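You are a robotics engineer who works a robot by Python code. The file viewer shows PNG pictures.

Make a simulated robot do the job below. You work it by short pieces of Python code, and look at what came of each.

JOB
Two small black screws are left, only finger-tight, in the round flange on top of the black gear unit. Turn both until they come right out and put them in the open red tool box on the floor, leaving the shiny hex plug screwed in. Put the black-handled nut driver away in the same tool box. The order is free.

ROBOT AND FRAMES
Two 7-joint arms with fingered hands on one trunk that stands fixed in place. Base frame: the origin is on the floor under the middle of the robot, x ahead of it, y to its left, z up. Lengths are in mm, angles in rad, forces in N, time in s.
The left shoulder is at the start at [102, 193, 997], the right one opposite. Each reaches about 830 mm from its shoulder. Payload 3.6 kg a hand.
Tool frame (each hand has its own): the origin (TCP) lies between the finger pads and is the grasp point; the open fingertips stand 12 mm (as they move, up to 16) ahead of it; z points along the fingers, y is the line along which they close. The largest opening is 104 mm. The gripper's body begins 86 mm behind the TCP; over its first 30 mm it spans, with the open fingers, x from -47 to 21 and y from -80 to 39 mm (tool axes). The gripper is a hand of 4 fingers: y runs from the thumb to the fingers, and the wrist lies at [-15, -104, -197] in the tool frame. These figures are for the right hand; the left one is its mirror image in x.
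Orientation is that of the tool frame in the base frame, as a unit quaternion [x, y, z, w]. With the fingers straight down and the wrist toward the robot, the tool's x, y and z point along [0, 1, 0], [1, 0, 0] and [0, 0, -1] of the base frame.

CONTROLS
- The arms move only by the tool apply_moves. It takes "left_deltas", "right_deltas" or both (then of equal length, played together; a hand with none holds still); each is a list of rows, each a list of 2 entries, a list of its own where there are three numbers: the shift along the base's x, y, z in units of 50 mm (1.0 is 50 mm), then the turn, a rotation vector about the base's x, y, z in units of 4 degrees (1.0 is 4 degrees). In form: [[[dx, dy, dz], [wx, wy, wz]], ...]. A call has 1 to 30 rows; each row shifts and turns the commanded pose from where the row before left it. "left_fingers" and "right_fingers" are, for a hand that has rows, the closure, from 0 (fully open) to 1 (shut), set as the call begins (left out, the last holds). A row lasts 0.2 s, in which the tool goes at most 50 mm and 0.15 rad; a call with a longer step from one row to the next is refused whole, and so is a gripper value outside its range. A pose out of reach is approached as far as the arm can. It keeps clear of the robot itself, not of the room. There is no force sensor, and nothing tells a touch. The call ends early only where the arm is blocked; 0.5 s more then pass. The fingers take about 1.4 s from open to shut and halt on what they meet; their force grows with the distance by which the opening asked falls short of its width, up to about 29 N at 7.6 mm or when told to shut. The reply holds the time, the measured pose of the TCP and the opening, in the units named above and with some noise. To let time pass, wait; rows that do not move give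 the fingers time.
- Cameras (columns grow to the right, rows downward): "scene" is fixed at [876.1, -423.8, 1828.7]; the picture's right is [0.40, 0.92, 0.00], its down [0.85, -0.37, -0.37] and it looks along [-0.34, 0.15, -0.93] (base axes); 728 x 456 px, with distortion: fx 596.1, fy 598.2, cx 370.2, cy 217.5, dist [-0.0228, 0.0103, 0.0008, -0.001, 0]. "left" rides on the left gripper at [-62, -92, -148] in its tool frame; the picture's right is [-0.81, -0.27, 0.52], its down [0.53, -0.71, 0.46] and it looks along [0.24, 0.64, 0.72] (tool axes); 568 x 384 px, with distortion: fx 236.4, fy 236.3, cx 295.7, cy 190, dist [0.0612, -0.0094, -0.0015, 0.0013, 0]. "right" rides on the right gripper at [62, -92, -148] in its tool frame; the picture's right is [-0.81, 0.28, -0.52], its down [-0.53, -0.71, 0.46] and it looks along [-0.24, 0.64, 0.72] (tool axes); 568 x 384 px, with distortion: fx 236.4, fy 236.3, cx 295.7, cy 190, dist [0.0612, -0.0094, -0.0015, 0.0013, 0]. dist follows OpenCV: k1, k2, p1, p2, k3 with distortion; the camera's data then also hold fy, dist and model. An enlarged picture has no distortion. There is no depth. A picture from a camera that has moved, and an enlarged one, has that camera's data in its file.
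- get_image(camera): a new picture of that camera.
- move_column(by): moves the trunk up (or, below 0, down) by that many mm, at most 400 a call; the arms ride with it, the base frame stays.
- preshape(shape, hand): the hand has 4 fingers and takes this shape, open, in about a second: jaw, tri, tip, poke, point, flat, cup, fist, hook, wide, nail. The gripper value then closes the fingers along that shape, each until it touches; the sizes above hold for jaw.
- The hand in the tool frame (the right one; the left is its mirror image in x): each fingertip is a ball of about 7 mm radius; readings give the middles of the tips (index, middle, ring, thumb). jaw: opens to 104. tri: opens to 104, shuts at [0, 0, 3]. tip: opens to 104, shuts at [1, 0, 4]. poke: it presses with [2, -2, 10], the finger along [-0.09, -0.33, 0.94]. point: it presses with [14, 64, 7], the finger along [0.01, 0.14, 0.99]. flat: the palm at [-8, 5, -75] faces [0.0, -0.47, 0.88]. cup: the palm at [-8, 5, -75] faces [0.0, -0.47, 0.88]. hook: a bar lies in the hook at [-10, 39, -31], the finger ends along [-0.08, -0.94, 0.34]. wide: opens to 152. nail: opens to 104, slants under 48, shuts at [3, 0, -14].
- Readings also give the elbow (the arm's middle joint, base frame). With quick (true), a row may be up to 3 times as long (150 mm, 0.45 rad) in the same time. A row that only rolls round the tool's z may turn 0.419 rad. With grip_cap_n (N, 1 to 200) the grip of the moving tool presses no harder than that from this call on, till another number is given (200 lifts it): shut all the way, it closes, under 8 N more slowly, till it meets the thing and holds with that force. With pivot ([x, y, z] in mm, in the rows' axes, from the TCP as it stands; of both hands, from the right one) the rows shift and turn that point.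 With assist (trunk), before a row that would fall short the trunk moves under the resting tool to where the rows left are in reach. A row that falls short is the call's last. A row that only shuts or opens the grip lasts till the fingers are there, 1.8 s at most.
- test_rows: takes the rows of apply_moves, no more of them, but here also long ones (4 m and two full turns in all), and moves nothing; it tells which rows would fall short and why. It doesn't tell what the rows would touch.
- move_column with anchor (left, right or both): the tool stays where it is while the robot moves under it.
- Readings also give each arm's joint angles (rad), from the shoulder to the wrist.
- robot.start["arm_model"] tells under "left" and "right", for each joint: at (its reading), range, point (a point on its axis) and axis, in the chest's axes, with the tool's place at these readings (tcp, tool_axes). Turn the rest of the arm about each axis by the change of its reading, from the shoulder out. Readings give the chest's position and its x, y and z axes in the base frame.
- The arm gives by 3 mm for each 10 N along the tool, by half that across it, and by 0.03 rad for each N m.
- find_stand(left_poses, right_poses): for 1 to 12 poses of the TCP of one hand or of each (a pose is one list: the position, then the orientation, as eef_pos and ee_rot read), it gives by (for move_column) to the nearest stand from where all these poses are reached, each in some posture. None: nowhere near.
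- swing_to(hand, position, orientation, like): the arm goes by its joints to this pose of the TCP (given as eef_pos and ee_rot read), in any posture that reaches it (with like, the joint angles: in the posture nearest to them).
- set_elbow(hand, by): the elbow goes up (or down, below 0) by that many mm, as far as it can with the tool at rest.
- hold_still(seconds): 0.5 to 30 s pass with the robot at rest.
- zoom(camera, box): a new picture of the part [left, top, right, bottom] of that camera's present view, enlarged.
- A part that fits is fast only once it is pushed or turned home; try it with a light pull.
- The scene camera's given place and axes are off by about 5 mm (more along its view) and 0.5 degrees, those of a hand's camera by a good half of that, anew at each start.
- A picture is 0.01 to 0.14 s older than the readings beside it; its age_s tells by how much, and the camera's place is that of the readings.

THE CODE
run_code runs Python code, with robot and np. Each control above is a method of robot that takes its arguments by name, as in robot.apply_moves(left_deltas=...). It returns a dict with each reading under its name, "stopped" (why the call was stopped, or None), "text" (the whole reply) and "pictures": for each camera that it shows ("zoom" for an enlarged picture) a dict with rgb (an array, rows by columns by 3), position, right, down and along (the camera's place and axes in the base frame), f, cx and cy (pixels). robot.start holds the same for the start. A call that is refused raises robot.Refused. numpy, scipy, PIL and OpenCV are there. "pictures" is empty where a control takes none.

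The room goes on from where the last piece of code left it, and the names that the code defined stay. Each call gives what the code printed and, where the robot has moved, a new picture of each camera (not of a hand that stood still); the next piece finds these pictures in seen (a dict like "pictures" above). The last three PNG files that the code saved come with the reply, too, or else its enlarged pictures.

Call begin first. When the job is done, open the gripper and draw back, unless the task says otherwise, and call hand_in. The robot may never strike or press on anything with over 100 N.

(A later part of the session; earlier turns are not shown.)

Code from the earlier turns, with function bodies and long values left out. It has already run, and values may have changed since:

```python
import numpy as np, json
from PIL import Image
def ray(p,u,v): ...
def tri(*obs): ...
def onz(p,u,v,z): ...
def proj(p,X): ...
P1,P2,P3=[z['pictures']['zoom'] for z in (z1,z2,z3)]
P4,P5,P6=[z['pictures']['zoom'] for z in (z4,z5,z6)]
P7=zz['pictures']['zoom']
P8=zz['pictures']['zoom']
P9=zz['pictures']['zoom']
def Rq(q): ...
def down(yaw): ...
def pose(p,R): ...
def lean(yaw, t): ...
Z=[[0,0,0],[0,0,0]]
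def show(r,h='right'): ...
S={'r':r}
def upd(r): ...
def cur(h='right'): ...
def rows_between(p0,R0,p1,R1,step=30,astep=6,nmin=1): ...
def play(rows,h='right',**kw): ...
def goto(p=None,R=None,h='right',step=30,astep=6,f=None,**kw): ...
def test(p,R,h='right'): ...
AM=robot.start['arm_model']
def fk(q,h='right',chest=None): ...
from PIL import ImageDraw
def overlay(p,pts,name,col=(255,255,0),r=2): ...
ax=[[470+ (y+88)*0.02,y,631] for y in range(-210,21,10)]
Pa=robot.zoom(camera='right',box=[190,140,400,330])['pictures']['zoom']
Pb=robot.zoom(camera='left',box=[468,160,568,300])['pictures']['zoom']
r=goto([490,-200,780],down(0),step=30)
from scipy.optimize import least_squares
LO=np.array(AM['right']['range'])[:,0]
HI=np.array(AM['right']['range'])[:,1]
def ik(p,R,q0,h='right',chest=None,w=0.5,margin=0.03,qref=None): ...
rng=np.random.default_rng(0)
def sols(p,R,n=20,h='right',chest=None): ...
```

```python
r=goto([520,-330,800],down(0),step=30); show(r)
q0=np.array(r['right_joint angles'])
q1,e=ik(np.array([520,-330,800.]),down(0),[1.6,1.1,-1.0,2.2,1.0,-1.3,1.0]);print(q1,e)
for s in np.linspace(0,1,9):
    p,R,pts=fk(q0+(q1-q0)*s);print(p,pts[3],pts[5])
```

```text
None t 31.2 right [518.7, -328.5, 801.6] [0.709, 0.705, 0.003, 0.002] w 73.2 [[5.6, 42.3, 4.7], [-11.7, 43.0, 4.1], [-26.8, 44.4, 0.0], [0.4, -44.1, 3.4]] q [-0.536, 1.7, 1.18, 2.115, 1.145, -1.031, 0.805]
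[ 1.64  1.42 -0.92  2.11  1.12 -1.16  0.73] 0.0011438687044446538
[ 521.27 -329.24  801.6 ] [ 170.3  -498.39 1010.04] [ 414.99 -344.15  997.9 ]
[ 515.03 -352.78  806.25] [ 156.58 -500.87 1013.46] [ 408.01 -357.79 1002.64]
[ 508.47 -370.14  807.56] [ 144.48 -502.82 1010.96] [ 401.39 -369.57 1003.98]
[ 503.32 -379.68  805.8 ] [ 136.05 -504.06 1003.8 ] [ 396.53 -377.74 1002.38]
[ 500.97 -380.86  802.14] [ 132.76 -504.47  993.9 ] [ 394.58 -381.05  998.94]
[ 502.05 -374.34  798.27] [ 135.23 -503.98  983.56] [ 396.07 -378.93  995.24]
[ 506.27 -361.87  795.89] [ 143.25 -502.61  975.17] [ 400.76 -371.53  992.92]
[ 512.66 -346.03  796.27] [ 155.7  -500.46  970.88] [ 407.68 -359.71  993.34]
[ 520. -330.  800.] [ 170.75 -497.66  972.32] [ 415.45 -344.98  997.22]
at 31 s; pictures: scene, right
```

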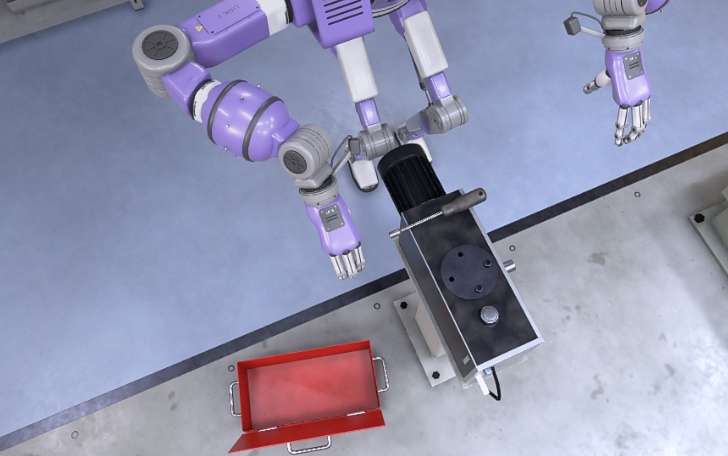

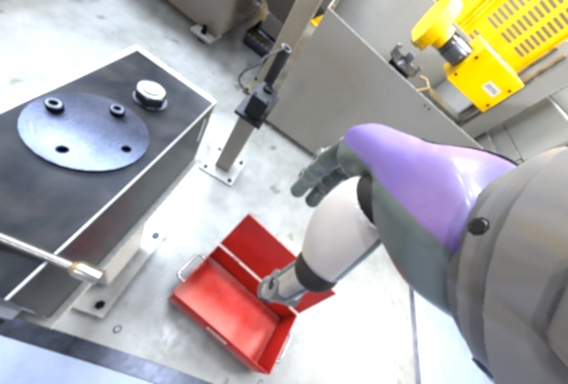

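```python
q1,e=ik(np.array([520,-300,780.]),down(0),[1.5,1.2,-0.9,2.2,1.0,-1.3,0.8]);print(q1,e)
r=upd(robot.swing_to(hand='right',position=[520,-300,780],orientation=list(map(float,down(0).as_quat())),like=list(map(float,q1)))); show(r)
print(test([471,-45,700],down(0)))
r=goto([480,-120,730],down(0)); show(r)
r=goto([471,-45,690],down(0),step=20); show(r)
print(r['text'])
print(test([471,-45,632],down(0)))
```

```text
[ 1.52  1.34 -0.84  2.16  1.   -1.21  0.82] 0.0003786614911183515
None t 35.3 right [520.5, -299.6, 779.3] [0.708, 0.706, 0.002, 0.0] w 73.2 [[5.6, 42.3, 4.7], [-11.7, 43.0, 4.1], [-26.8, 44.4, 0.0], [0.4, -44.1, 3.4]] q [1.431, 1.311, -0.744, 2.152, 0.984, -1.232, 0.801]
every row is in reach
right fingertips at the last pose, as now bent (base frame): [[514.0, -39.0, 697.0], [514.0, -56.0, 697.0], [515.0, -72.0, 701.0], [427.0, -46.0, 698.0]]
None t 37.2 right [479.6, -119.0, 730.5] [0.708, 0.706, -0.002, 0.002] w 73.2 [[5.6, 42.3, 4.7], [-11.7, 43.0, 4.1], [-26.8, 44.4, 0.0], [0.4, -44.1, 3.4]] q [1.487, 0.792, -1.021, 2.34, 0.545, -1.695, 1.199]
None t 38.8 right [472.5, -45.7, 690.4] [0.705, 0.709, 0.001, 0.0] w 73.2 [[5.6, 42.3, 4.7], [-11.7, 43.0, 4.1], [-26.8, 44.4, 0.0], [0.4, -44.1, 3.4]] q [1.461, 0.557, -1.175, 2.236, 0.354, -1.751, 1.279]
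time: 38.8
left_eef_pos: [499.5, 200.0, 887.5]
left_ee_rot: [0.707, 0.707, -0.001, 0.001]
left_grip_width: 103.7
left_shape: jaw
left_fingertips: [[-5.9, 58.3, 3.4], [11.4, 59.1, 4.2], [28.0, 60.5, -0.4], [-0.3, -58.8, 2.5]]
left_joint angles: [2.028, 1.072, -1.004, 2.271, 1.15, -1.646, 1.07]
left_elbow: [271.5, 454.2, 979.3]
right_eef_pos: [472.5, -45.7, 690.4]
right_ee_rot: [0.705, 0.709, 0.001, 0.0]
right_grip_width: 73.2
right_shape: jaw
right_fingertips: [[5.6, 42.3, 4.7], [-11.7, 43.0, 4.1], [-26.8, 44.4, 0.0], [0.4, -44.1, 3.4]]
right_joint angles: [1.461, 0.557, -1.175, 2.236, 0.354, -1.751, 1.279]
right_elbow: [308.4, -334.0, 812.2]
right joints allow a turn about the tool's z of: [0.349, -4.363]
trunk travel left (down, up): [-225.0, 311.0]
chest position: [85.4, -0.1, 1010.5]
chest axes: [[0.7877, 0.0001, -0.616], [0.0, 1.0, 0.0], [0.616, 0.0, 0.7877]]
every row is in reach
right fingertips at the last pose, as now bent (base frame): [[512.0, -39.0, 628.0], [512.0, -56.0, 628.0], [513.0, -72.0, 632.0], [425.0, -45.0, 629.0]]
at 39 s; pictures: scene, right
```

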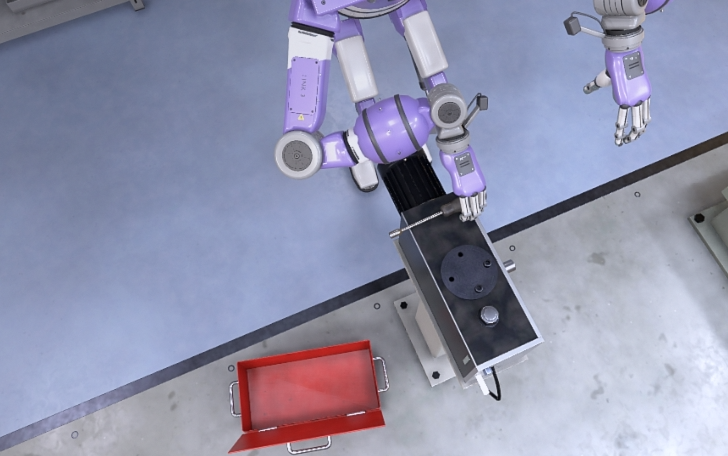

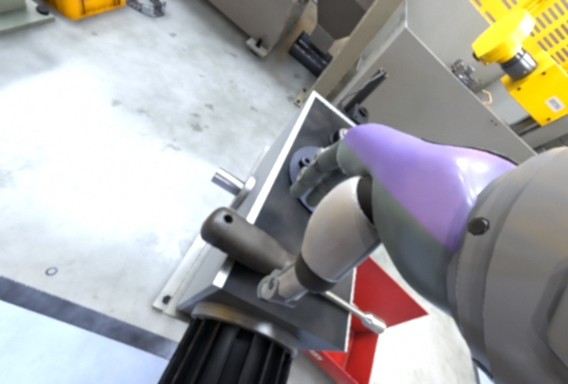

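```python
r=upd(robot.hold_still(seconds=0.5)); show(r)
r=goto([471,-45,650],down(0),step=12); show(r)
r=upd(robot.hold_still(seconds=0.5)); show(r)
r=goto([471,-45,632.5],down(0),step=5); show(r)
r=upd(robot.hold_still(seconds=0.5)); show(r); print(r['right_elbow'])
Pa=robot.zoom(camera='right',box=[190,140,400,330])['pictures']['zoom']
Pb=robot.zoom(camera='left',box=[468,160,568,300])['pictures']['zoom']
```

```text
None t 39.3 right [472.6, -45.7, 690.6] [0.705, 0.709, 0.002, 0.0] w 73.2 [[5.6, 42.3, 4.7], [-11.7, 43.0, 4.1], [-26.8, 44.4, 0.0], [0.4, -44.1, 3.4]] q [1.461, 0.559, -1.175, 2.238, 0.356, -1.751, 1.279]
None t 40.4 right [469.3, -45.0, 649.4] [0.707, 0.707, 0.0, -0.003] w 73.2 [[5.6, 42.3, 4.7], [-11.7, 43.0, 4.1], [-26.8, 44.4, 0.0], [0.4, -44.1, 3.4]] q [1.407, 0.569, -1.234, 2.178, 0.278, -1.658, 1.306]
None t 40.9 right [469.4, -44.9, 649.3] [0.707, 0.707, 0.0, -0.003] w 73.2 [[5.6, 42.3, 4.7], [-11.7, 43.0, 4.1], [-26.8, 44.4, 0.0], [0.4, -44.1, 3.4]] q [1.407, 0.569, -1.234, 2.176, 0.278, -1.656, 1.306]
None t 42.1 right [470.8, -46.4, 631.8] [0.707, 0.707, -0.003, 0.0] w 73.2 [[5.6, 42.3, 4.7], [-11.7, 43.0, 4.1], [-26.8, 44.4, 0.0], [0.4, -44.1, 3.4]] q [1.382, 0.567, -1.253, 2.138, 0.239, -1.618, 1.304]
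None t 42.6 right [470.7, -46.2, 632.0] [0.707, 0.707, -0.002, 0.0] w 73.2 [[5.6, 42.3, 4.7], [-11.7, 43.0, 4.1], [-26.8, 44.4, 0.0], [0.4, -44.1, 3.4]] q [1.382, 0.567, -1.253, 2.14, 0.239, -1.618, 1.304]
[292.8, -337.8, 794.3]
at 43 s; pictures: scene, right, 123_zoom.png, 124_zoom.png
```

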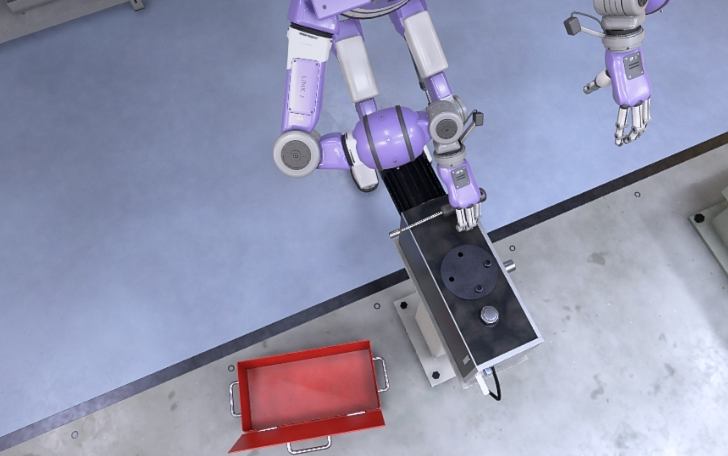

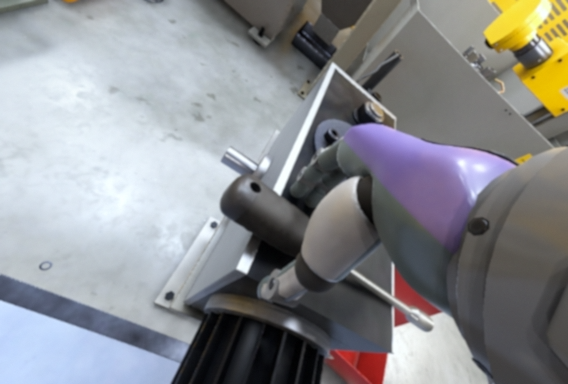

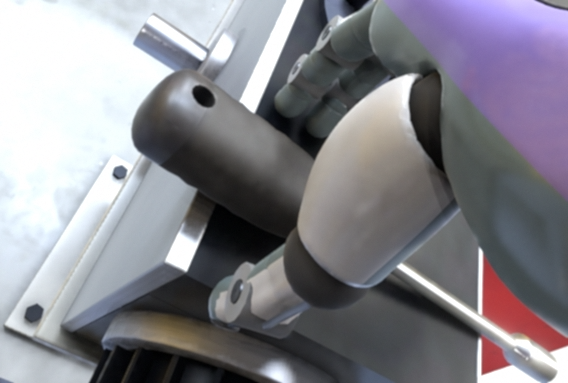

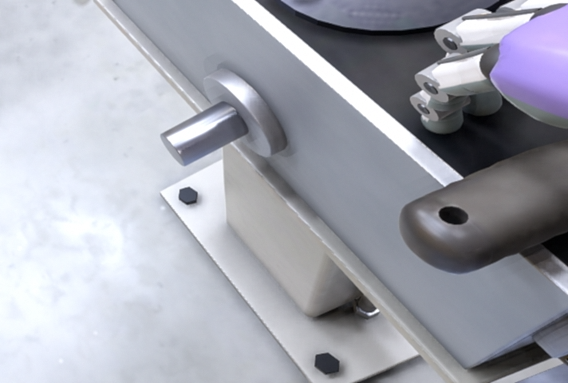

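```python
r=upd(robot.apply_moves(right_deltas=[Z]*2,right_fingers=0.58)); show(r)
r=upd(robot.apply_moves(right_deltas=[Z]*5,right_fingers=1.0,grip_cap_n=18)); show(r)
r=play([[[0,0,0.1],[0,0,0]]]*6); show(r)
print(r['text'])
Pa=robot.zoom(camera='right',box=[190,140,450,340])['pictures']['zoom']
Pb=robot.zoom(camera='left',box=[468,160,568,300])['pictures']['zoom']
```

```text
None t 44.1 right [470.7, -46.2, 632.0] [0.707, 0.707, -0.002, 0.0] w 43.8 [[6.1, 28.6, 4.5], [-10.7, 28.5, 4.1], [-27.0, 30.5, 0.6], [-0.4, -30.3, 3.7]] q [1.382, 0.567, -1.253, 2.14, 0.239, -1.618, 1.304]
None t 45.9 right [470.7, -46.2, 631.8] [0.707, 0.707, -0.002, 0.0] w 21.9 [[6.0, 19.6, 4.5], [-10.4, 16.9, 3.2], [-27.9, 16.3, -0.3], [0.1, -18.9, 2.7]] q [1.382, 0.567, -1.253, 2.14, 0.239, -1.616, 1.304]
None t 47.4 right [471.0, -45.9, 663.0] [0.707, 0.707, -0.001, 0.001] w 22.0 [[6.0, 19.6, 4.5], [-10.4, 16.9, 3.2], [-27.9, 16.3, -0.3], [-0.1, -18.4, 3.3]] q [1.417, 0.56, -1.206, 2.194, 0.295, -1.695, 1.286]
time: 47.4
left_eef_pos: [499.5, 200.0, 887.4]
left_ee_rot: [0.707, 0.707, -0.001, 0.001]
left_grip_width: 103.7
left_shape: jaw
left_fingertips: [[-5.9, 58.3, 3.4], [11.4, 59.1, 4.2], [28.0, 60.5, -0.4], [-0.3, -58.8, 2.5]]
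left_joint angles: [2.032, 1.072, -1.002, 2.271, 1.154, -1.649, 1.07]
left_elbow: [270.5, 455.8, 977.3]
right_eef_pos: [471.0, -45.9, 663.0]
right_ee_rot: [0.707, 0.707, -0.001, 0.001]
right_grip_width: 22.0
right_shape: jaw
right_fingertips: [[6.0, 19.6, 4.5], [-10.4, 16.9, 3.2], [-27.9, 16.3, -0.3], [-0.1, -18.4, 3.3]]
right_joint angles: [1.417, 0.56, -1.206, 2.194, 0.295, -1.695, 1.286]
right_elbow: [297.8, -334.2, 802.6]
right joints allow a turn about the tool's z of: [0.349, -4.363]
trunk travel left (down, up): [-225.0, 311.0]
chest position: [85.5, -0.7, 1009.9]
chest axes: [[0.7871, 0.0, -0.6168], [0.0, 1.0, 0.0], [0.6168, 0.0, 0.7871]]
at 47 s; pictures: scene, right, 129_zoom.png, 130_zoom.png
```

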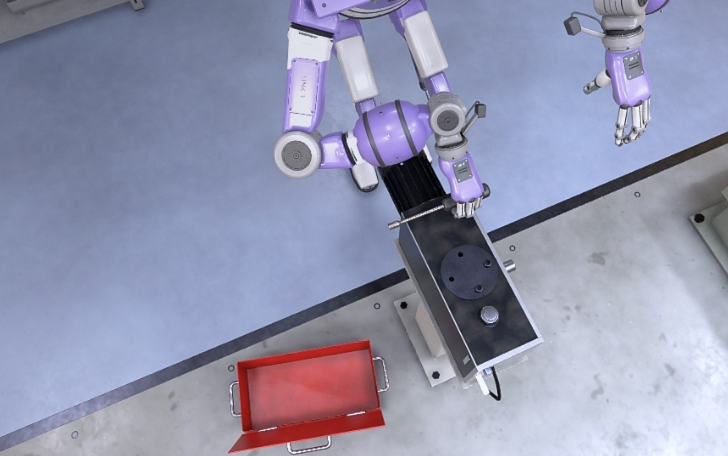

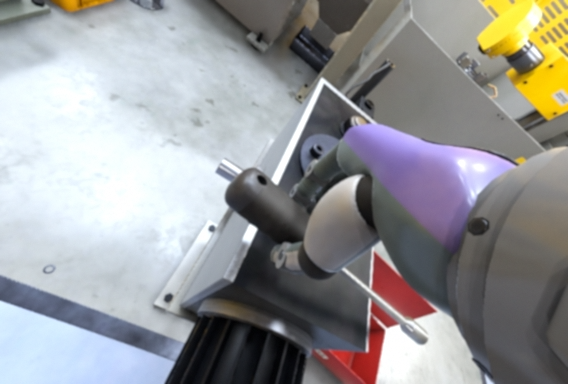

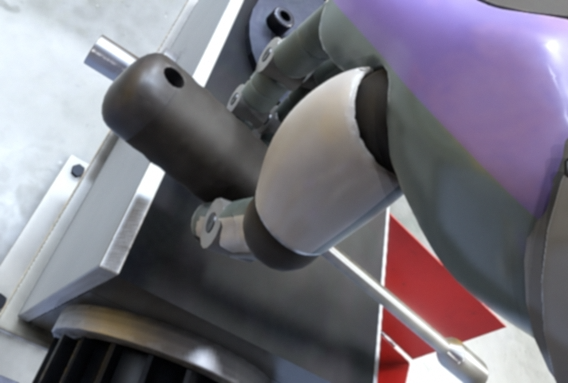

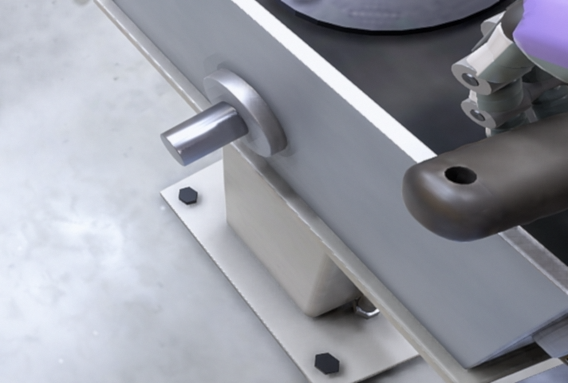

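```python
r=goto([475,-60,720],down(0),step=15); show(r)
r=goto([560,-420,720],down(-20),step=25); show(r)
print(r['text'])
Pk0=robot.zoom(camera='scene',box=[280,0,520,220])['pictures']['zoom']
```

```text
None t 48.7 right [474.8, -57.3, 719.6] [0.707, 0.707, -0.001, 0.001] w 22.0 [[6.0, 19.6, 4.5], [-10.4, 16.9, 3.2], [-27.9, 16.3, -0.3], [-0.1, -18.4, 3.3]] q [1.506, 0.579, -1.107, 2.281, 0.442, -1.81, 1.258]
None t 52.2 right [561.5, -423.7, 719.9] [0.82, 0.572, 0.0, -0.002] w 21.9 [[6.2, 18.0, 3.9], [-10.4, 16.9, 3.2], [-27.5, 16.1, 0.2], [-0.2, -19.4, 3.7]] q [1.368, 1.309, -0.803, 1.792, 0.878, -1.087, 0.888]
time: 52.2
left_eef_pos: [499.5, 200.0, 887.3]
left_ee_rot: [0.707, 0.707, -0.001, 0.001]
left_grip_width: 103.7
left_shape: jaw
left_fingertips: [[-5.9, 58.3, 3.4], [11.4, 59.1, 4.2], [28.0, 60.5, -0.4], [-0.3, -58.8, 2.5]]
left_joint angles: [2.028, 1.072, -1.002, 2.271, 1.152, -1.648, 1.07]
left_elbow: [269.4, 454.8, 977.7]
right_eef_pos: [561.5, -423.7, 719.9]
right_ee_rot: [0.82, 0.572, 0.0, -0.002]
right_grip_width: 21.9
right_shape: jaw
right_fingertips: [[6.2, 18.0, 3.9], [-10.4, 16.9, 3.2], [-27.5, 16.1, 0.2], [-0.2, -19.4, 3.7]]
right_joint angles: [1.368, 1.309, -0.803, 1.792, 0.878, -1.087, 0.888]
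right_elbow: [179.3, -487.9, 934.9]
right joints allow a turn about the tool's z of: [2.618, -2.094]
trunk travel left (down, up): [-225.0, 311.0]
chest position: [85.6, 0.1, 1010.5]
chest axes: [[0.7875, 0.0, -0.6163], [0.0, 1.0, 0.0], [0.6163, 0.0, 0.7875]]
at 52 s; pictures: scene, right, 134_zoom.png
```

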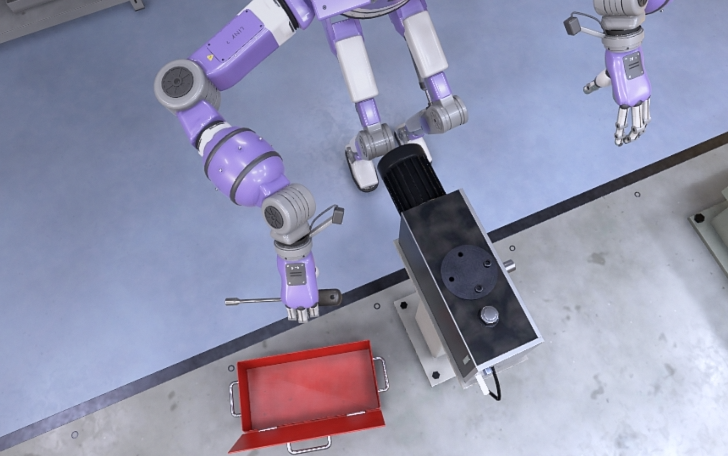

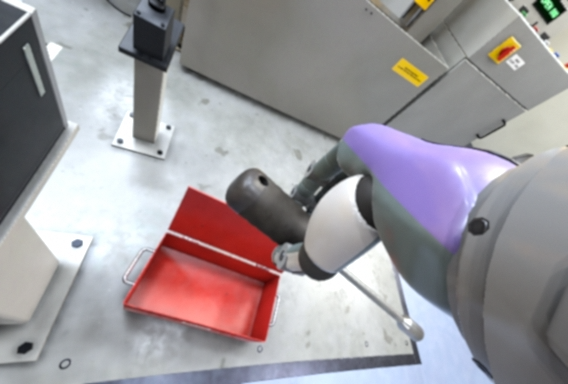

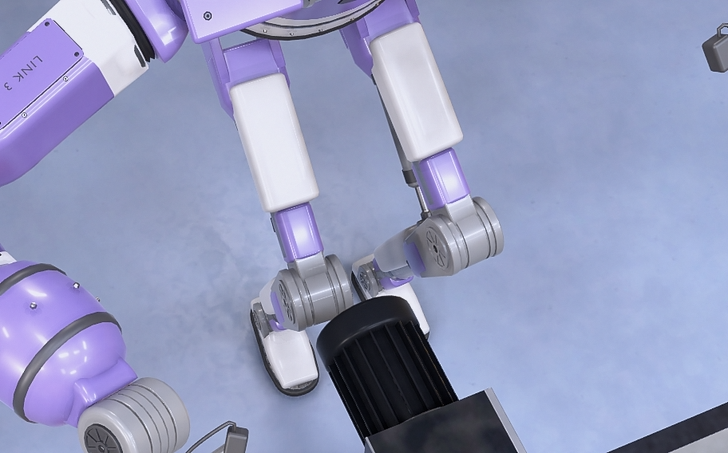

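```python
for z in (250,300,350,400,450): print(z,onz(Pk0,315,290,z),onz(Pk0,463,235,z))
print('motor rear top',onz(Pk0,365,297,600),onz(Pk0,365,297,590))
CH=[(S['r']['chest position'],S['r']['chest axes'])]
r=upd(robot.move_column(by=-80)); print(r['text'])
Pk1=robot.zoom(camera='scene',box=[280,0,520,220])['pictures']['zoom']
```

```text
250 [ 68.18 -55.49 250.  ] [ 69.8  184.81 250.  ]
300 [ 93.76 -67.16 300.  ] [ 95.33 165.53 300.  ]
350 [119.35 -78.82 350.  ] [120.87 146.25 350.  ]
400 [144.94 -90.49 400.  ] [146.41 126.98 400.  ]
450 [ 170.53 -102.15  450.  ] [171.94 107.7  450.  ]
motor rear top [278.07 -88.52 600.  ] [273.2  -85.79 590.  ]
time: 53.7
left_eef_pos: [498.7, 198.9, 807.6]
left_ee_rot: [0.707, 0.707, 0.0, -0.001]
left_grip_width: 103.7
left_shape: jaw
left_fingertips: [[-5.9, 58.3, 3.4], [11.4, 59.1, 4.2], [28.0, 60.5, -0.4], [-0.3, -58.8, 2.5]]
left_joint angles: [1.796, 0.916, -0.565, 2.344, 1.084, -1.932, 0.998]
left_elbow: [311.2, 429.4, 834.2]
right_eef_pos: [561.3, -422.4, 640.5]
right_ee_rot: [0.82, 0.572, 0.0, -0.001]
right_grip_width: 22.3
right_shape: jaw
right_fingertips: [[6.2, 18.0, 3.9], [-10.4, 16.9, 3.2], [-27.5, 16.1, 0.2], [-0.2, -19.4, 3.7]]
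right_joint angles: [1.042, 1.265, -0.319, 1.89, 0.834, -1.192, 0.826]
right_elbow: [181.7, -486.8, 821.8]
trunk travel left (down, up): [-145.0, 391.0]
chest position: [110.1, -0.5, 925.3]
chest axes: [[0.7364, 0.0, -0.6766], [0.0, 1.0, 0.0], [0.6766, 0.0, 0.7364]]
at 54 s; pictures: scene, right, left, 137_zoom.png
```

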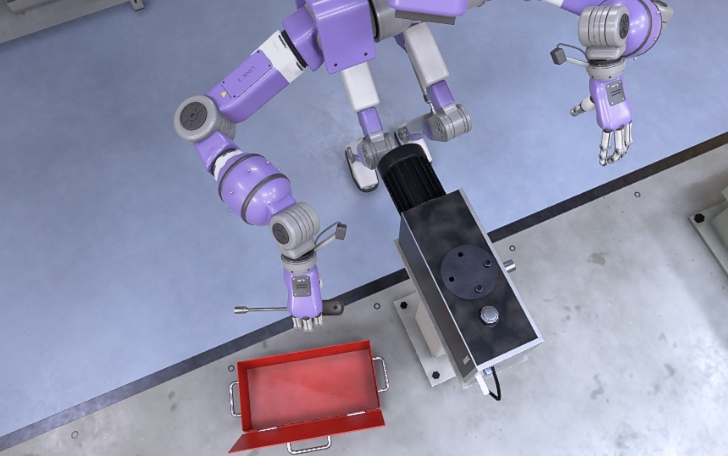

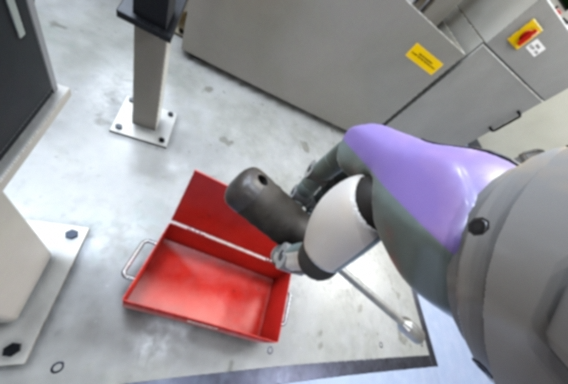

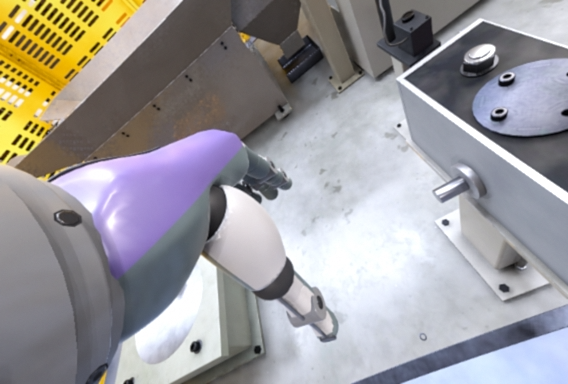

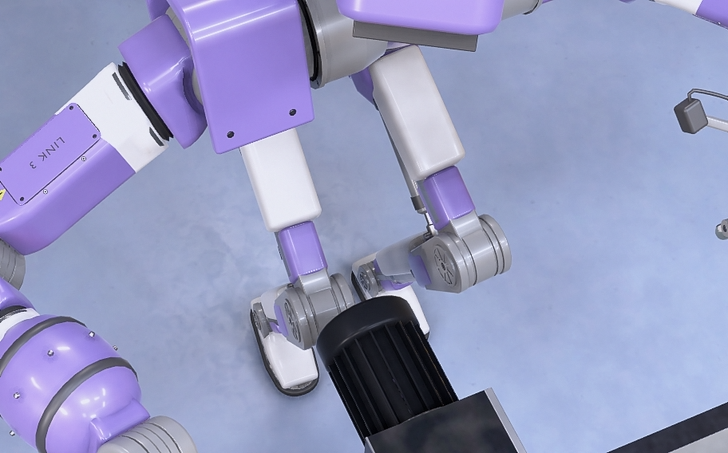

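```python
CH.append((S['r']['chest position'],S['r']['chest axes']))
r=upd(robot.move_column(by=-75)); print(r['text'])
CH.append((S['r']['chest position'],S['r']['chest axes']))
Pk2=robot.zoom(camera='scene',box=[280,0,520,220])['pictures']['zoom']
```

```text
time: 55.2
left_eef_pos: [499.8, 200.4, 732.6]
left_ee_rot: [0.707, 0.707, 0.0, 0.0]
left_grip_width: 103.7
left_shape: jaw
left_fingertips: [[-5.9, 58.3, 3.4], [11.4, 59.1, 4.2], [28.0, 60.5, -0.4], [-0.3, -58.8, 2.5]]
left_joint angles: [1.84, 0.902, -0.478, 2.421, 1.133, -2.016, 1.035]
left_elbow: [334.0, 430.2, 746.2]
right_eef_pos: [560.0, -422.0, 565.1]
right_ee_rot: [0.82, 0.572, 0.0, -0.001]
right_grip_width: 22.3
right_shape: jaw
right_fingertips: [[6.2, 18.0, 3.9], [-10.9, 15.6, 3.6], [-27.5, 16.1, 0.2], [-0.2, -19.4, 3.7]]
right_joint angles: [0.862, 1.229, -0.023, 1.983, 0.824, -1.262, 0.785]
right_elbow: [185.4, -486.4, 724.3]
trunk travel left (down, up): [-70.0, 466.0]
chest position: [136.2, 0.2, 842.9]
chest axes: [[0.688, 0.0001, -0.7257], [0.0, 1.0, 0.0001], [0.7257, -0.0001, 0.688]]
at 55 s; pictures: scene, right, left, 140_zoom.png
```

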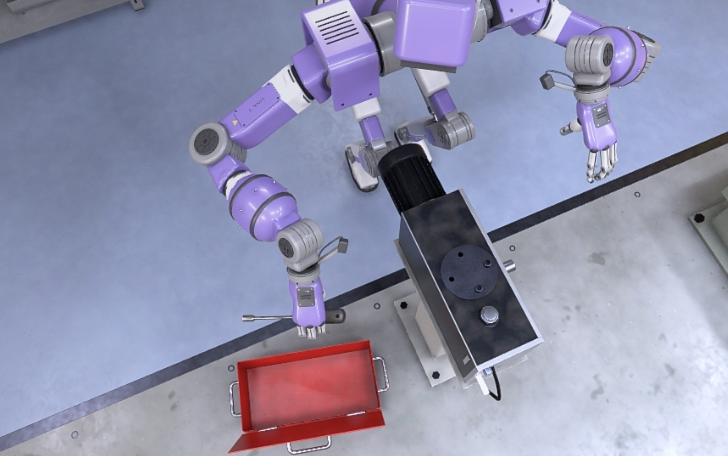

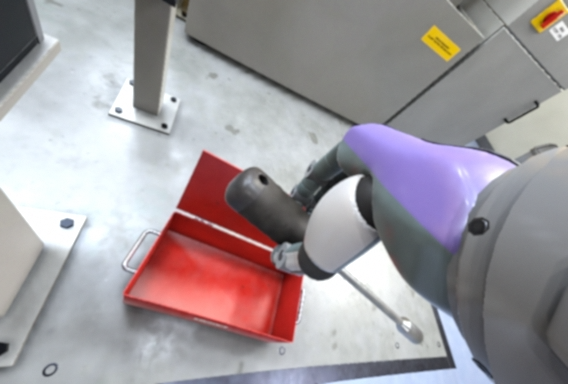

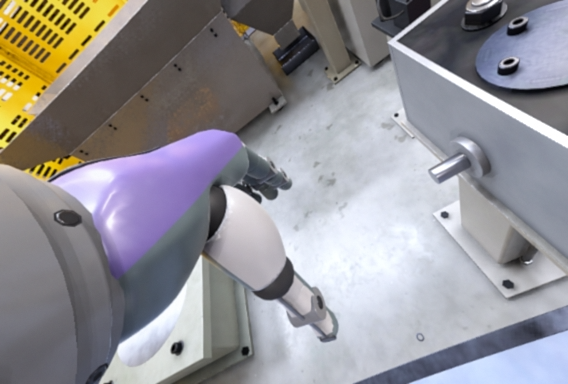

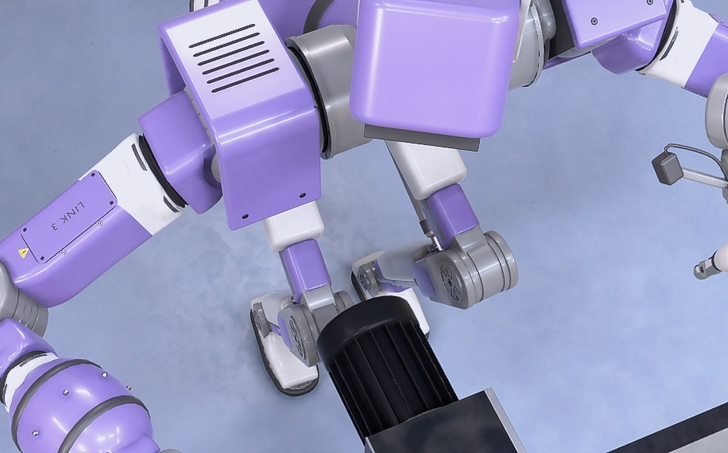

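```python
Pbx0=seen['right']
Pbx1=robot.zoom(camera='right',box=[110,140,330,360])['pictures']['zoom']
r=goto([560,230,760],down(0),'left'); show(r,'left')
r=upd(robot.move_column(by=-70)); print(r['text'])
CH.append((S['r']['chest position'],S['r']['chest axes']))
Pk3=robot.zoom(camera='scene',box=[280,0,520,220])['pictures']['zoom']
Pbx2=robot.zoom(camera='right',box=[110,120,340,360])['pictures']['zoom']
```

```text
None t 56.2 left [561.2, 230.4, 759.3] [0.707, 0.707, -0.001, -0.002] w 103.7 [[-5.9, 58.3, 3.4], [11.4, 59.1, 4.2], [28.0, 60.5, -0.4], [-0.3, -58.8, 2.5]] q [2.035, 0.988, -0.667, 2.149, 1.162, -1.826, 0.871]
time: 57.6
left_eef_pos: [560.5, 229.1, 689.2]
left_ee_rot: [0.707, 0.707, 0.0, 0.0]
left_grip_width: 103.7
left_shape: jaw
left_fingertips: [[-5.9, 58.3, 3.4], [11.4, 59.1, 4.2], [28.0, 60.5, -0.4], [-0.3, -58.8, 2.5]]
left_joint angles: [1.855, 0.897, -0.442, 2.224, 1.07, -1.955, 0.833]
left_elbow: [352.5, 428.3, 689.6]
right_eef_pos: [560.2, -421.3, 495.0]
right_ee_rot: [0.82, 0.573, 0.0, -0.001]
right_grip_width: 21.8
right_shape: jaw
right_fingertips: [[6.2, 18.0, 3.9], [-10.9, 15.6, 3.6], [-27.5, 16.1, 0.2], [-0.2, -19.4, 3.7]]
right_joint angles: [0.757, 1.154, 0.101, 2.018, 0.773, -1.279, 0.747]
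right_elbow: [182.3, -479.4, 648.7]
trunk travel left (down, up): [0.0, 536.0]
chest position: [148.7, 1.2, 788.1]
chest axes: [[0.6752, 0.0, -0.7376], [0.0, 1.0, 0.0], [0.7376, 0.0, 0.6752]]
at 58 s; pictures: scene, right, left, 142_zoom.png, 145_zoom.png, 146_zoom.png
```

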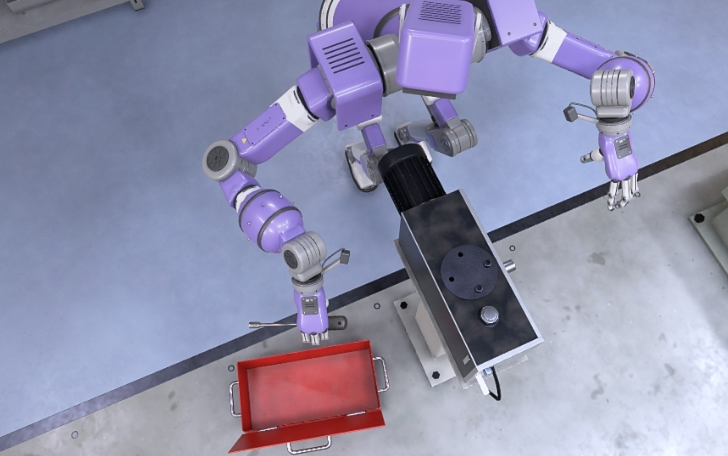

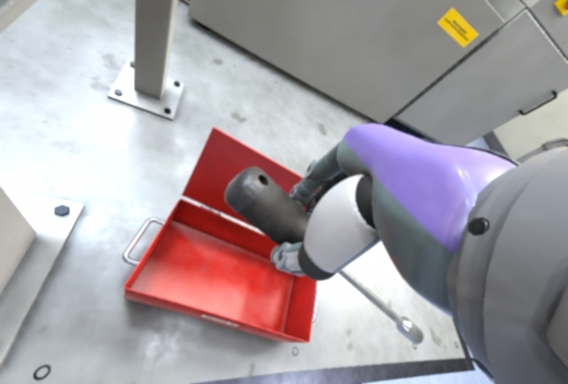

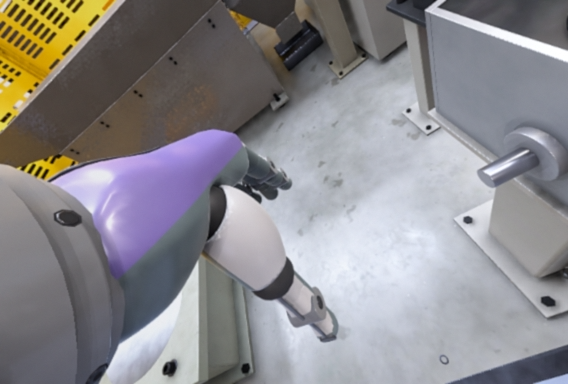

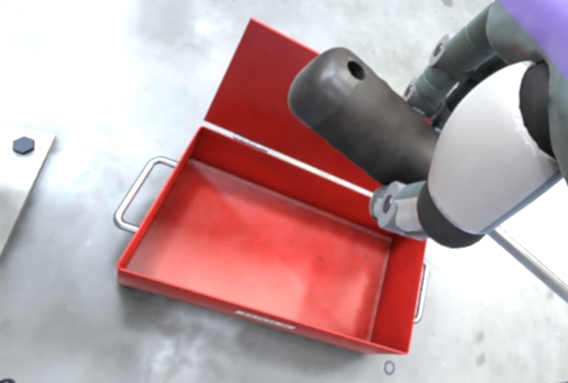

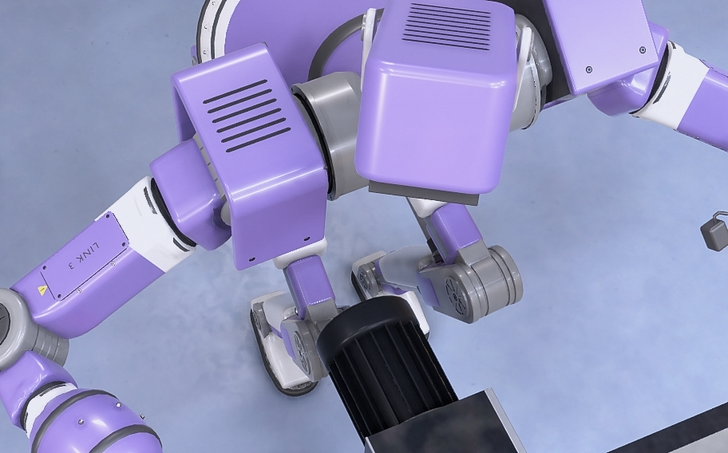

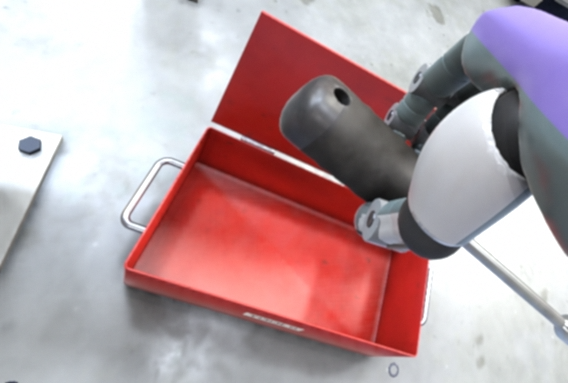

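```python
print('rim NL',tri((Pbx2,125,267),(Pbx1,118,267),(P7,135,205)),tri((Pbx2,125,267),(P5,563,66)))
print('rim NR',tri((Pbx2,416,355),(Pbx1,408,353),(P7,322,345)),tri((Pbx2,416,355),(P5,121,139)))
print('rim FL',tri((Pbx2,210,127),(Pbx1,201,125),(P7,226,110)),tri((Pbx2,210,127),(P5,598,292)))
print('lid',tri((Pbx2,263,12),(P5,615,350)))
print('floor FL',onz(Pbx2,197,163,3),'FR',onz(Pbx2,391,250,3), 'outer NL',onz(Pbx2,125,284,0))
for z in (80,90,100,110): print(z,onz(Pbx2,125,267,z),onz(Pbx2,416,355,z),onz(Pbx2,210,127,z))
# driver in the tool frame
p,R=cur()
o,d=ray(seen['right'],415,335); print('tip ray',[R.inv().apply(o+d*s-p) for s in (240,260,280,300)])
print('tip',R.inv().apply(tri((seen['right'],415,335),(seen['scene'],249,325))[0]-p))
```

```text
rim NL (array([ 591.3 , -306.48,  -34.07]), array([ 6.69,  3.43, 10.04])) (array([ 580.15, -303.32,   83.17]), array([5.16, 5.16]))
rim NR (array([ 484.44, -675.2 ,  125.94]), array([0.92, 0.38, 0.7 ])) (array([ 491.32, -669.98,  129.04]), array([6.57, 6.57]))
rim FL (array([ 737.29, -351.7 ,  162.09]), array([1.81, 1.58, 2.18])) (array([ 766.75, -351.5 ,  105.14]), array([4.71, 4.71]))
lid (array([ 821.11, -365.03,  304.17]), array([4.55, 4.55]))
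floor FL [ 750.67 -355.95    3.  ] FR [ 649.93 -711.03    3.  ] outer NL [ 571.93 -311.08    0.  ]
80 [ 580.09 -308.33   80.  ] [ 484.55 -705.99   80.  ] [ 778.6 -357.3   80. ]
90 [ 578.57 -308.74   90.  ] [ 484.72 -699.35   90.  ] [ 773.55 -356.84   90.  ]
100 [ 577.04 -309.14  100.  ] [ 484.89 -692.71  100.  ] [ 768.51 -356.38  100.  ]
110 [ 575.52 -309.55  110.  ] [ 485.06 -686.07  110.  ] [ 763.47 -355.92  110.  ]
tip ray [array([-119.52,  -26.01,   -7.18]), array([-134.65,  -20.41,    4.64]), array([-149.78,  -14.8 ,   16.46]), array([-164.91,   -9.19,   28.27])]
tip [-158.96   -6.2    27.15]
at 58 s; pictures: none, as the robot has not moved
```

```python
from scipy.optimize import minimize
BC=np.array([623,-517.]);BL=np.array([0.24,0.971]);BS=np.array([0.971,-0.24])
def boxc(X): d=np.array(X)[:2]-BC; return np.array([d@BL,d@BS,X[2]])
tipT=np.array([-160,-6,25.]);endT=np.array([66,0,-8.]);comT=np.array([-25,0,2.])
def search(mS,mL,wt=0.3,q0=None):
    def cost(q):
        p,R,_=fk(q);return (p+R.apply(comT))[2]+wt*(p+R.apply(tipT))[2]
    def cons(q):
        p,R,_=fk(q);c=[]
        for T in (tipT,endT):
            b=boxc(p+R.apply(T));c+=[190-mL-b[0],190-mL+b[0],95-mS-b[1],95-mS+b[1]]
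        c.append(100*(-R.apply([0,0,1])[2]-0.7))
        return np.array(c)
    bnds=list(zip(LO+0.1,HI-0.1));bnds[3]=(0.3,2.4)
    s=minimize(cost,q0,bounds=bnds,constraints={'type':'ineq','fun':cons},method='SLSQP',options={'maxiter':300})
    p,R,pts=fk(s.x)
    print(mS,mL,'q',s.x,'p',p,'tip',boxc(p+R.apply(tipT)),'end',boxc(p+R.apply(endT)),'z',R.apply([0,0,1]),'elb',pts[3],'wr',pts[5])
    return p,R,s.x
q0=np.array(S['r']['right_joint angles'])
res={}
for m in [(35,30),(45,35),(55,40)]:
    for wt in (0,0.3):
        res[m,wt]=search(*m,wt,q0)
```

```text
35 30 q [ 1.31  0.42 -0.98  0.3  -1.26 -0.14  2.37] p [ 588.7  -412.16  102.79] tip [-68.51 -60.   102.62] end [160.  -60.  100.3] z [ 0.08 -0.18 -0.98] elb [ 311.67 -296.66  518.8 ] wr [ 467.51 -369.1   285.84]
35 30 q [ 1.33  0.45 -1.16  0.3  -1.57 -0.14  2.9 ] p [ 588.7  -412.17  105.1 ] tip [-68.13 -60.    93.7 ] end [160.   -60.   107.21] z [ 0.1  -0.11 -0.99] elb [ 311.57 -304.1   521.94] wr [ 464.16 -381.35  288.38]
45 35 q [ 1.32  0.43 -1.    0.3  -1.24 -0.15  2.37] p [ 597.19 -419.38  110.69] tip [-73.49 -50.   111.85] end [155.   -50.   107.61] z [ 0.1  -0.19 -0.98] elb [ 315.05 -299.45  522.  ] wr [ 473.69 -374.21  291.67]
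45 35 q [ 1.34  0.46 -1.16  0.3  -1.57 -0.14  2.9 ] p [ 597.17 -419.43  113.05] tip [-73.21 -50.   102.76] end [155.   -50.   114.67] z [ 0.11 -0.12 -0.99] elb [ 314.71 -306.81  525.08] wr [ 470.24 -386.59  294.32]
55 40 q [ 1.33  0.44 -0.96  0.3  -1.27 -0.14  2.35] p [ 605.67 -426.6   118.86] tip [-78.44 -40.   121.4 ] end [150.   -40.   115.19] z [ 0.11 -0.2  -0.97] elb [ 317.78 -301.7   524.66] wr [ 479.88 -379.31  297.71]
55 40 q [ 1.36  0.47 -1.17  0.3  -1.57 -0.14  2.9 ] p [ 605.65 -426.69  121.28] tip [-78.29 -40.   112.12] end [150.  -40.  122.4] z [ 0.13 -0.13 -0.98] elb [ 317.85 -309.52  528.33] wr [ 476.33 -391.83  300.48]
at 58 s; pictures: none, as the robot has not moved
```

```python
Rrel=res[(55,40),0.3][1]; print(Rrel.as_matrix())
print(test([603,-428,260],Rrel))
print(test([603,-428,125],Rrel))
r=goto([600,-428,380],Rrel,step=20,astep=3); show(r)
r=goto([603,-428,260],Rrel,step=20,astep=3); show(r)
print(r['text'])
print(test([603,-428,125],Rrel))
```

```text
[[ 0.24  0.96  0.13]
 [ 0.97 -0.22 -0.13]
 [-0.1   0.15 -0.98]]
every row is in reach
right fingertips at the last pose, as now bent (base frame): [[623.0, -427.0, 258.0], [617.0, -443.0, 259.0], [613.0, -458.0, 265.0], [584.0, -425.0, 254.0]]
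every row is in reach
right fingertips at the last pose, as now bent (base frame): [[622.0, -427.0, 123.0], [616.0, -443.0, 125.0], [612.0, -458.0, 130.0], [584.0, -425.0, 119.0]]
None t 59.5 right [599.4, -430.0, 378.9] [0.78, 0.618, 0.006, 0.092] w 21.9 [[6.2, 18.0, 3.9], [-10.9, 15.6, 3.6], [-26.6, 15.3, -0.4], [-0.2, -19.4, 3.7]] q [0.806, 0.93, -0.145, 1.761, 0.386, -0.901, 0.623]
None t 61.0 right [603.8, -426.1, 260.7] [0.779, 0.62, 0.01, 0.093] w 21.8 [[6.2, 17.7, 3.0], [-9.9, 16.0, 4.0], [-26.9, 15.4, -0.5], [-0.2, -19.4, 3.7]] q [0.867, 0.714, -0.243, 1.395, 0.215, -0.609, 0.576]
time: 61.0
left_eef_pos: [560.5, 229.1, 689.0]
left_ee_rot: [0.707, 0.707, 0.0, 0.0]
left_grip_width: 103.7
left_shape: jaw
left_fingertips: [[-5.9, 58.3, 3.4], [11.4, 59.1, 4.2], [28.0, 60.5, -0.4], [-0.3, -58.8, 2.5]]
left_joint angles: [1.855, 0.897, -0.443, 2.224, 1.07, -1.955, 0.833]
left_elbow: [351.5, 427.6, 690.1]
right_eef_pos: [603.8, -426.1, 260.7]
right_ee_rot: [0.779, 0.62, 0.01, 0.093]
right_grip_width: 21.8
right_shape: jaw
right_fingertips: [[6.2, 17.7, 3.0], [-9.9, 16.0, 4.0], [-26.9, 15.4, -0.5], [-0.2, -19.4, 3.7]]
right_joint angles: [0.867, 0.714, -0.243, 1.395, 0.215, -0.609, 0.576]
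right_elbow: [199.9, -392.7, 532.0]
right joints allow a turn about the tool's z of: [2.269, -0.349]
trunk travel left (down, up): [0.0, 536.0]
chest position: [148.7, 1.2, 788.1]
chest axes: [[0.6752, 0.0001, -0.7376], [0.0, 1.0, 0.0001], [0.7376, 0.0, 0.6752]]
every row is in reach
right fingertips at the last pose, as now bent (base frame): [[622.0, -428.0, 125.0], [617.0, -443.0, 125.0], [611.0, -459.0, 132.0], [584.0, -425.0, 119.0]]
at 61 s; pictures: scene, right
```

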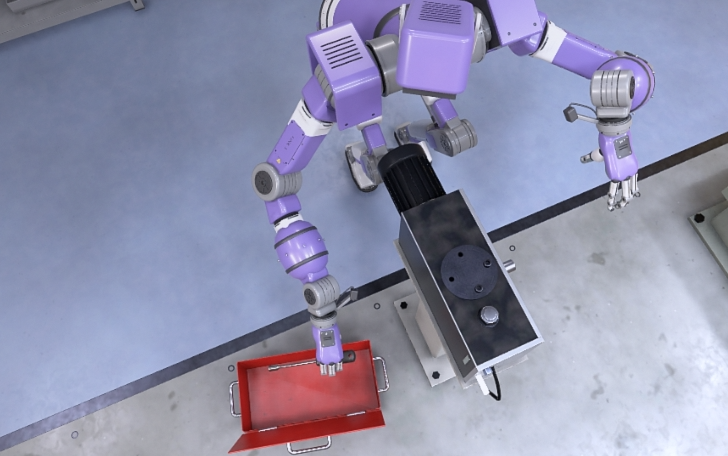

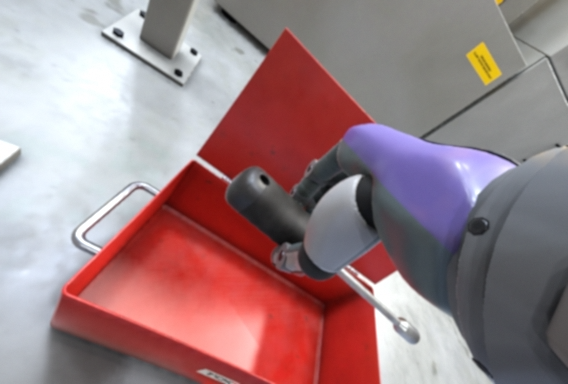

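```python
Pr=seen['right']
print('NL',tri((Pr,62,290),(Pbx2,125,267),(Pbx1,118,267)))
print('FL',tri((Pr,194,159),(Pbx2,210,127),(Pbx1,201,125)))
print('floor FL',tri((Pr,163,205),(Pbx2,197,163)),'FR',tri((Pr,325,305),(Pbx2,391,250)))
for z in (100,110,120): print(z,boxc(onz(Pr,62,290,z)),boxc(onz(Pr,194,159,z)),boxc(onz(Pr,250,377,z)))
r=goto([603,-428,170],Rrel,step=15,astep=3); show(r)
print(r['right_elbow'])
for z in (130,120,115,110,100): print(z,test([603,-428,z],Rrel).split('\n')[0])
Pz=robot.zoom(camera='scene',box=[220,300,400,440])['pictures']['zoom']
```

```text
NL (array([ 571.6 , -310.68,  134.85]), array([0.32, 0.18, 0.25]))
FL (array([ 752.98, -354.16,  130.55]), array([0.73, 0.81, 1.52]))
floor FL (array([ 752.89, -355.57,   -2.32]), array([0.59, 0.59])) FR (array([ 647.71, -694.44,   28.66]), array([4.25, 4.25]))
100 [191.91 -91.33 100.  ] [192.31 116.3  100.  ] [ -3.06 -95.01 100.  ]
110 [190.7  -93.62 110.  ] [191.09 106.75 110.  ] [  2.55 -97.18 110.  ]
120 [189.49 -95.91 120.  ] [189.87  97.21 120.  ] [  8.16 -99.34 120.  ]
None t 62.8 right [604.5, -430.2, 169.5] [0.78, 0.619, 0.01, 0.094] w 21.4 [[6.2, 17.7, 3.0], [-9.9, 16.0, 4.0], [-26.9, 16.2, 0.5], [-0.2, -19.4, 3.7]] q [1.014, 0.543, -0.305, 0.913, 0.134, -0.29, 0.518]
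[237.4, -346.1, 510.3]
130 every row is in reach
120 every row is in reach
115 every row is in reach
110 right hand would fall short: row 2 (row 2: the arm is stretched; short by 8.0 mm and 0.0 rad; no clear posture reaches the last pose from here; with assist the robot looks for a place from which the rows are in reach)
100 right hand would fall short: row 2 (row 2: the arm is stretched; short by 18.0 mm and 0.0 rad; no clear posture reaches the last pose from here; with assist the robot looks for a place from which the rows are in reach)
at 63 s; pictures: scene, right, 160_zoom.png
```

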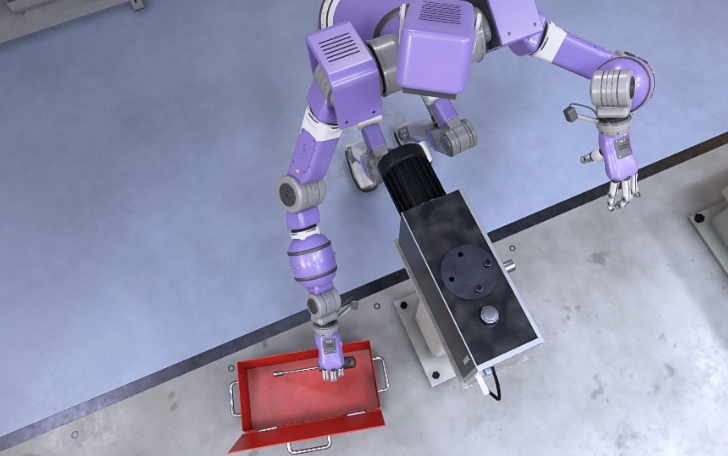

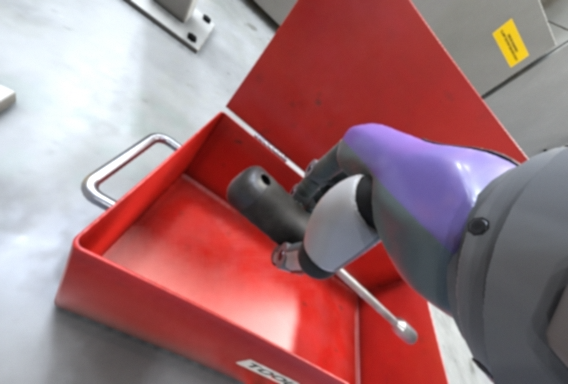

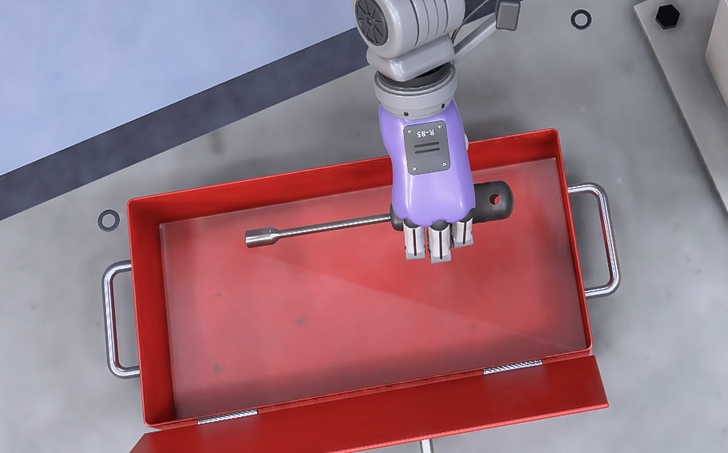

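```python
r=goto([602,-428,140],Rrel,step=10,astep=3); show(r)
r=goto([601,-427,118],Rrel,step=5,astep=3); show(r)
print(r['text'])
Pz=robot.zoom(camera='scene',box=[220,300,400,440])['pictures']['zoom']
```

```text
None t 63.9 right [600.2, -427.6, 140.1] [0.783, 0.616, 0.006, 0.091] w 21.4 [[6.2, 17.7, 3.0], [-9.9, 16.0, 4.0], [-26.9, 16.2, 0.5], [-0.2, -19.4, 3.7]] q [1.087, 0.473, -0.307, 0.702, 0.093, -0.171, 0.506]
None t 65.2 right [602.3, -426.9, 118.8] [0.78, 0.619, 0.012, 0.093] w 21.4 [[6.2, 17.7, 3.0], [-9.9, 16.0, 4.0], [-26.9, 16.2, 0.5], [-0.2, -19.4, 3.7]] q [1.264, 0.401, -0.421, 0.305, 0.145, 0.065, 0.48]
time: 65.2
left_eef_pos: [560.5, 229.0, 688.9]
left_ee_rot: [0.707, 0.707, 0.0, 0.0]
left_grip_width: 103.7
left_shape: jaw
left_fingertips: [[-5.9, 58.3, 3.4], [11.4, 59.1, 4.2], [28.0, 60.5, -0.4], [-0.3, -58.8, 2.5]]
left_joint angles: [1.852, 0.897, -0.443, 2.225, 1.068, -1.951, 0.833]
left_elbow: [349.6, 427.8, 688.3]
right_eef_pos: [602.3, -426.9, 118.8]
right_ee_rot: [0.78, 0.619, 0.012, 0.093]
right_grip_width: 21.4
right_shape: jaw
right_fingertips: [[6.2, 17.7, 3.0], [-9.9, 16.0, 4.0], [-26.9, 16.2, 0.5], [-0.2, -19.4, 3.7]]
right_joint angles: [1.264, 0.401, -0.421, 0.305, 0.145, 0.065, 0.48]
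right_elbow: [308.8, -303.8, 521.3]
right joints allow a turn about the tool's z of: [0.0, 0.0]
trunk travel left (down, up): [0.0, 536.0]
chest position: [148.7, -0.3, 788.9]
chest axes: [[0.6747, 0.0001, -0.7381], [0.0, 1.0, 0.0001], [0.7381, -0.0001, 0.6747]]
at 65 s; pictures: scene, right, 164_zoom.png
```

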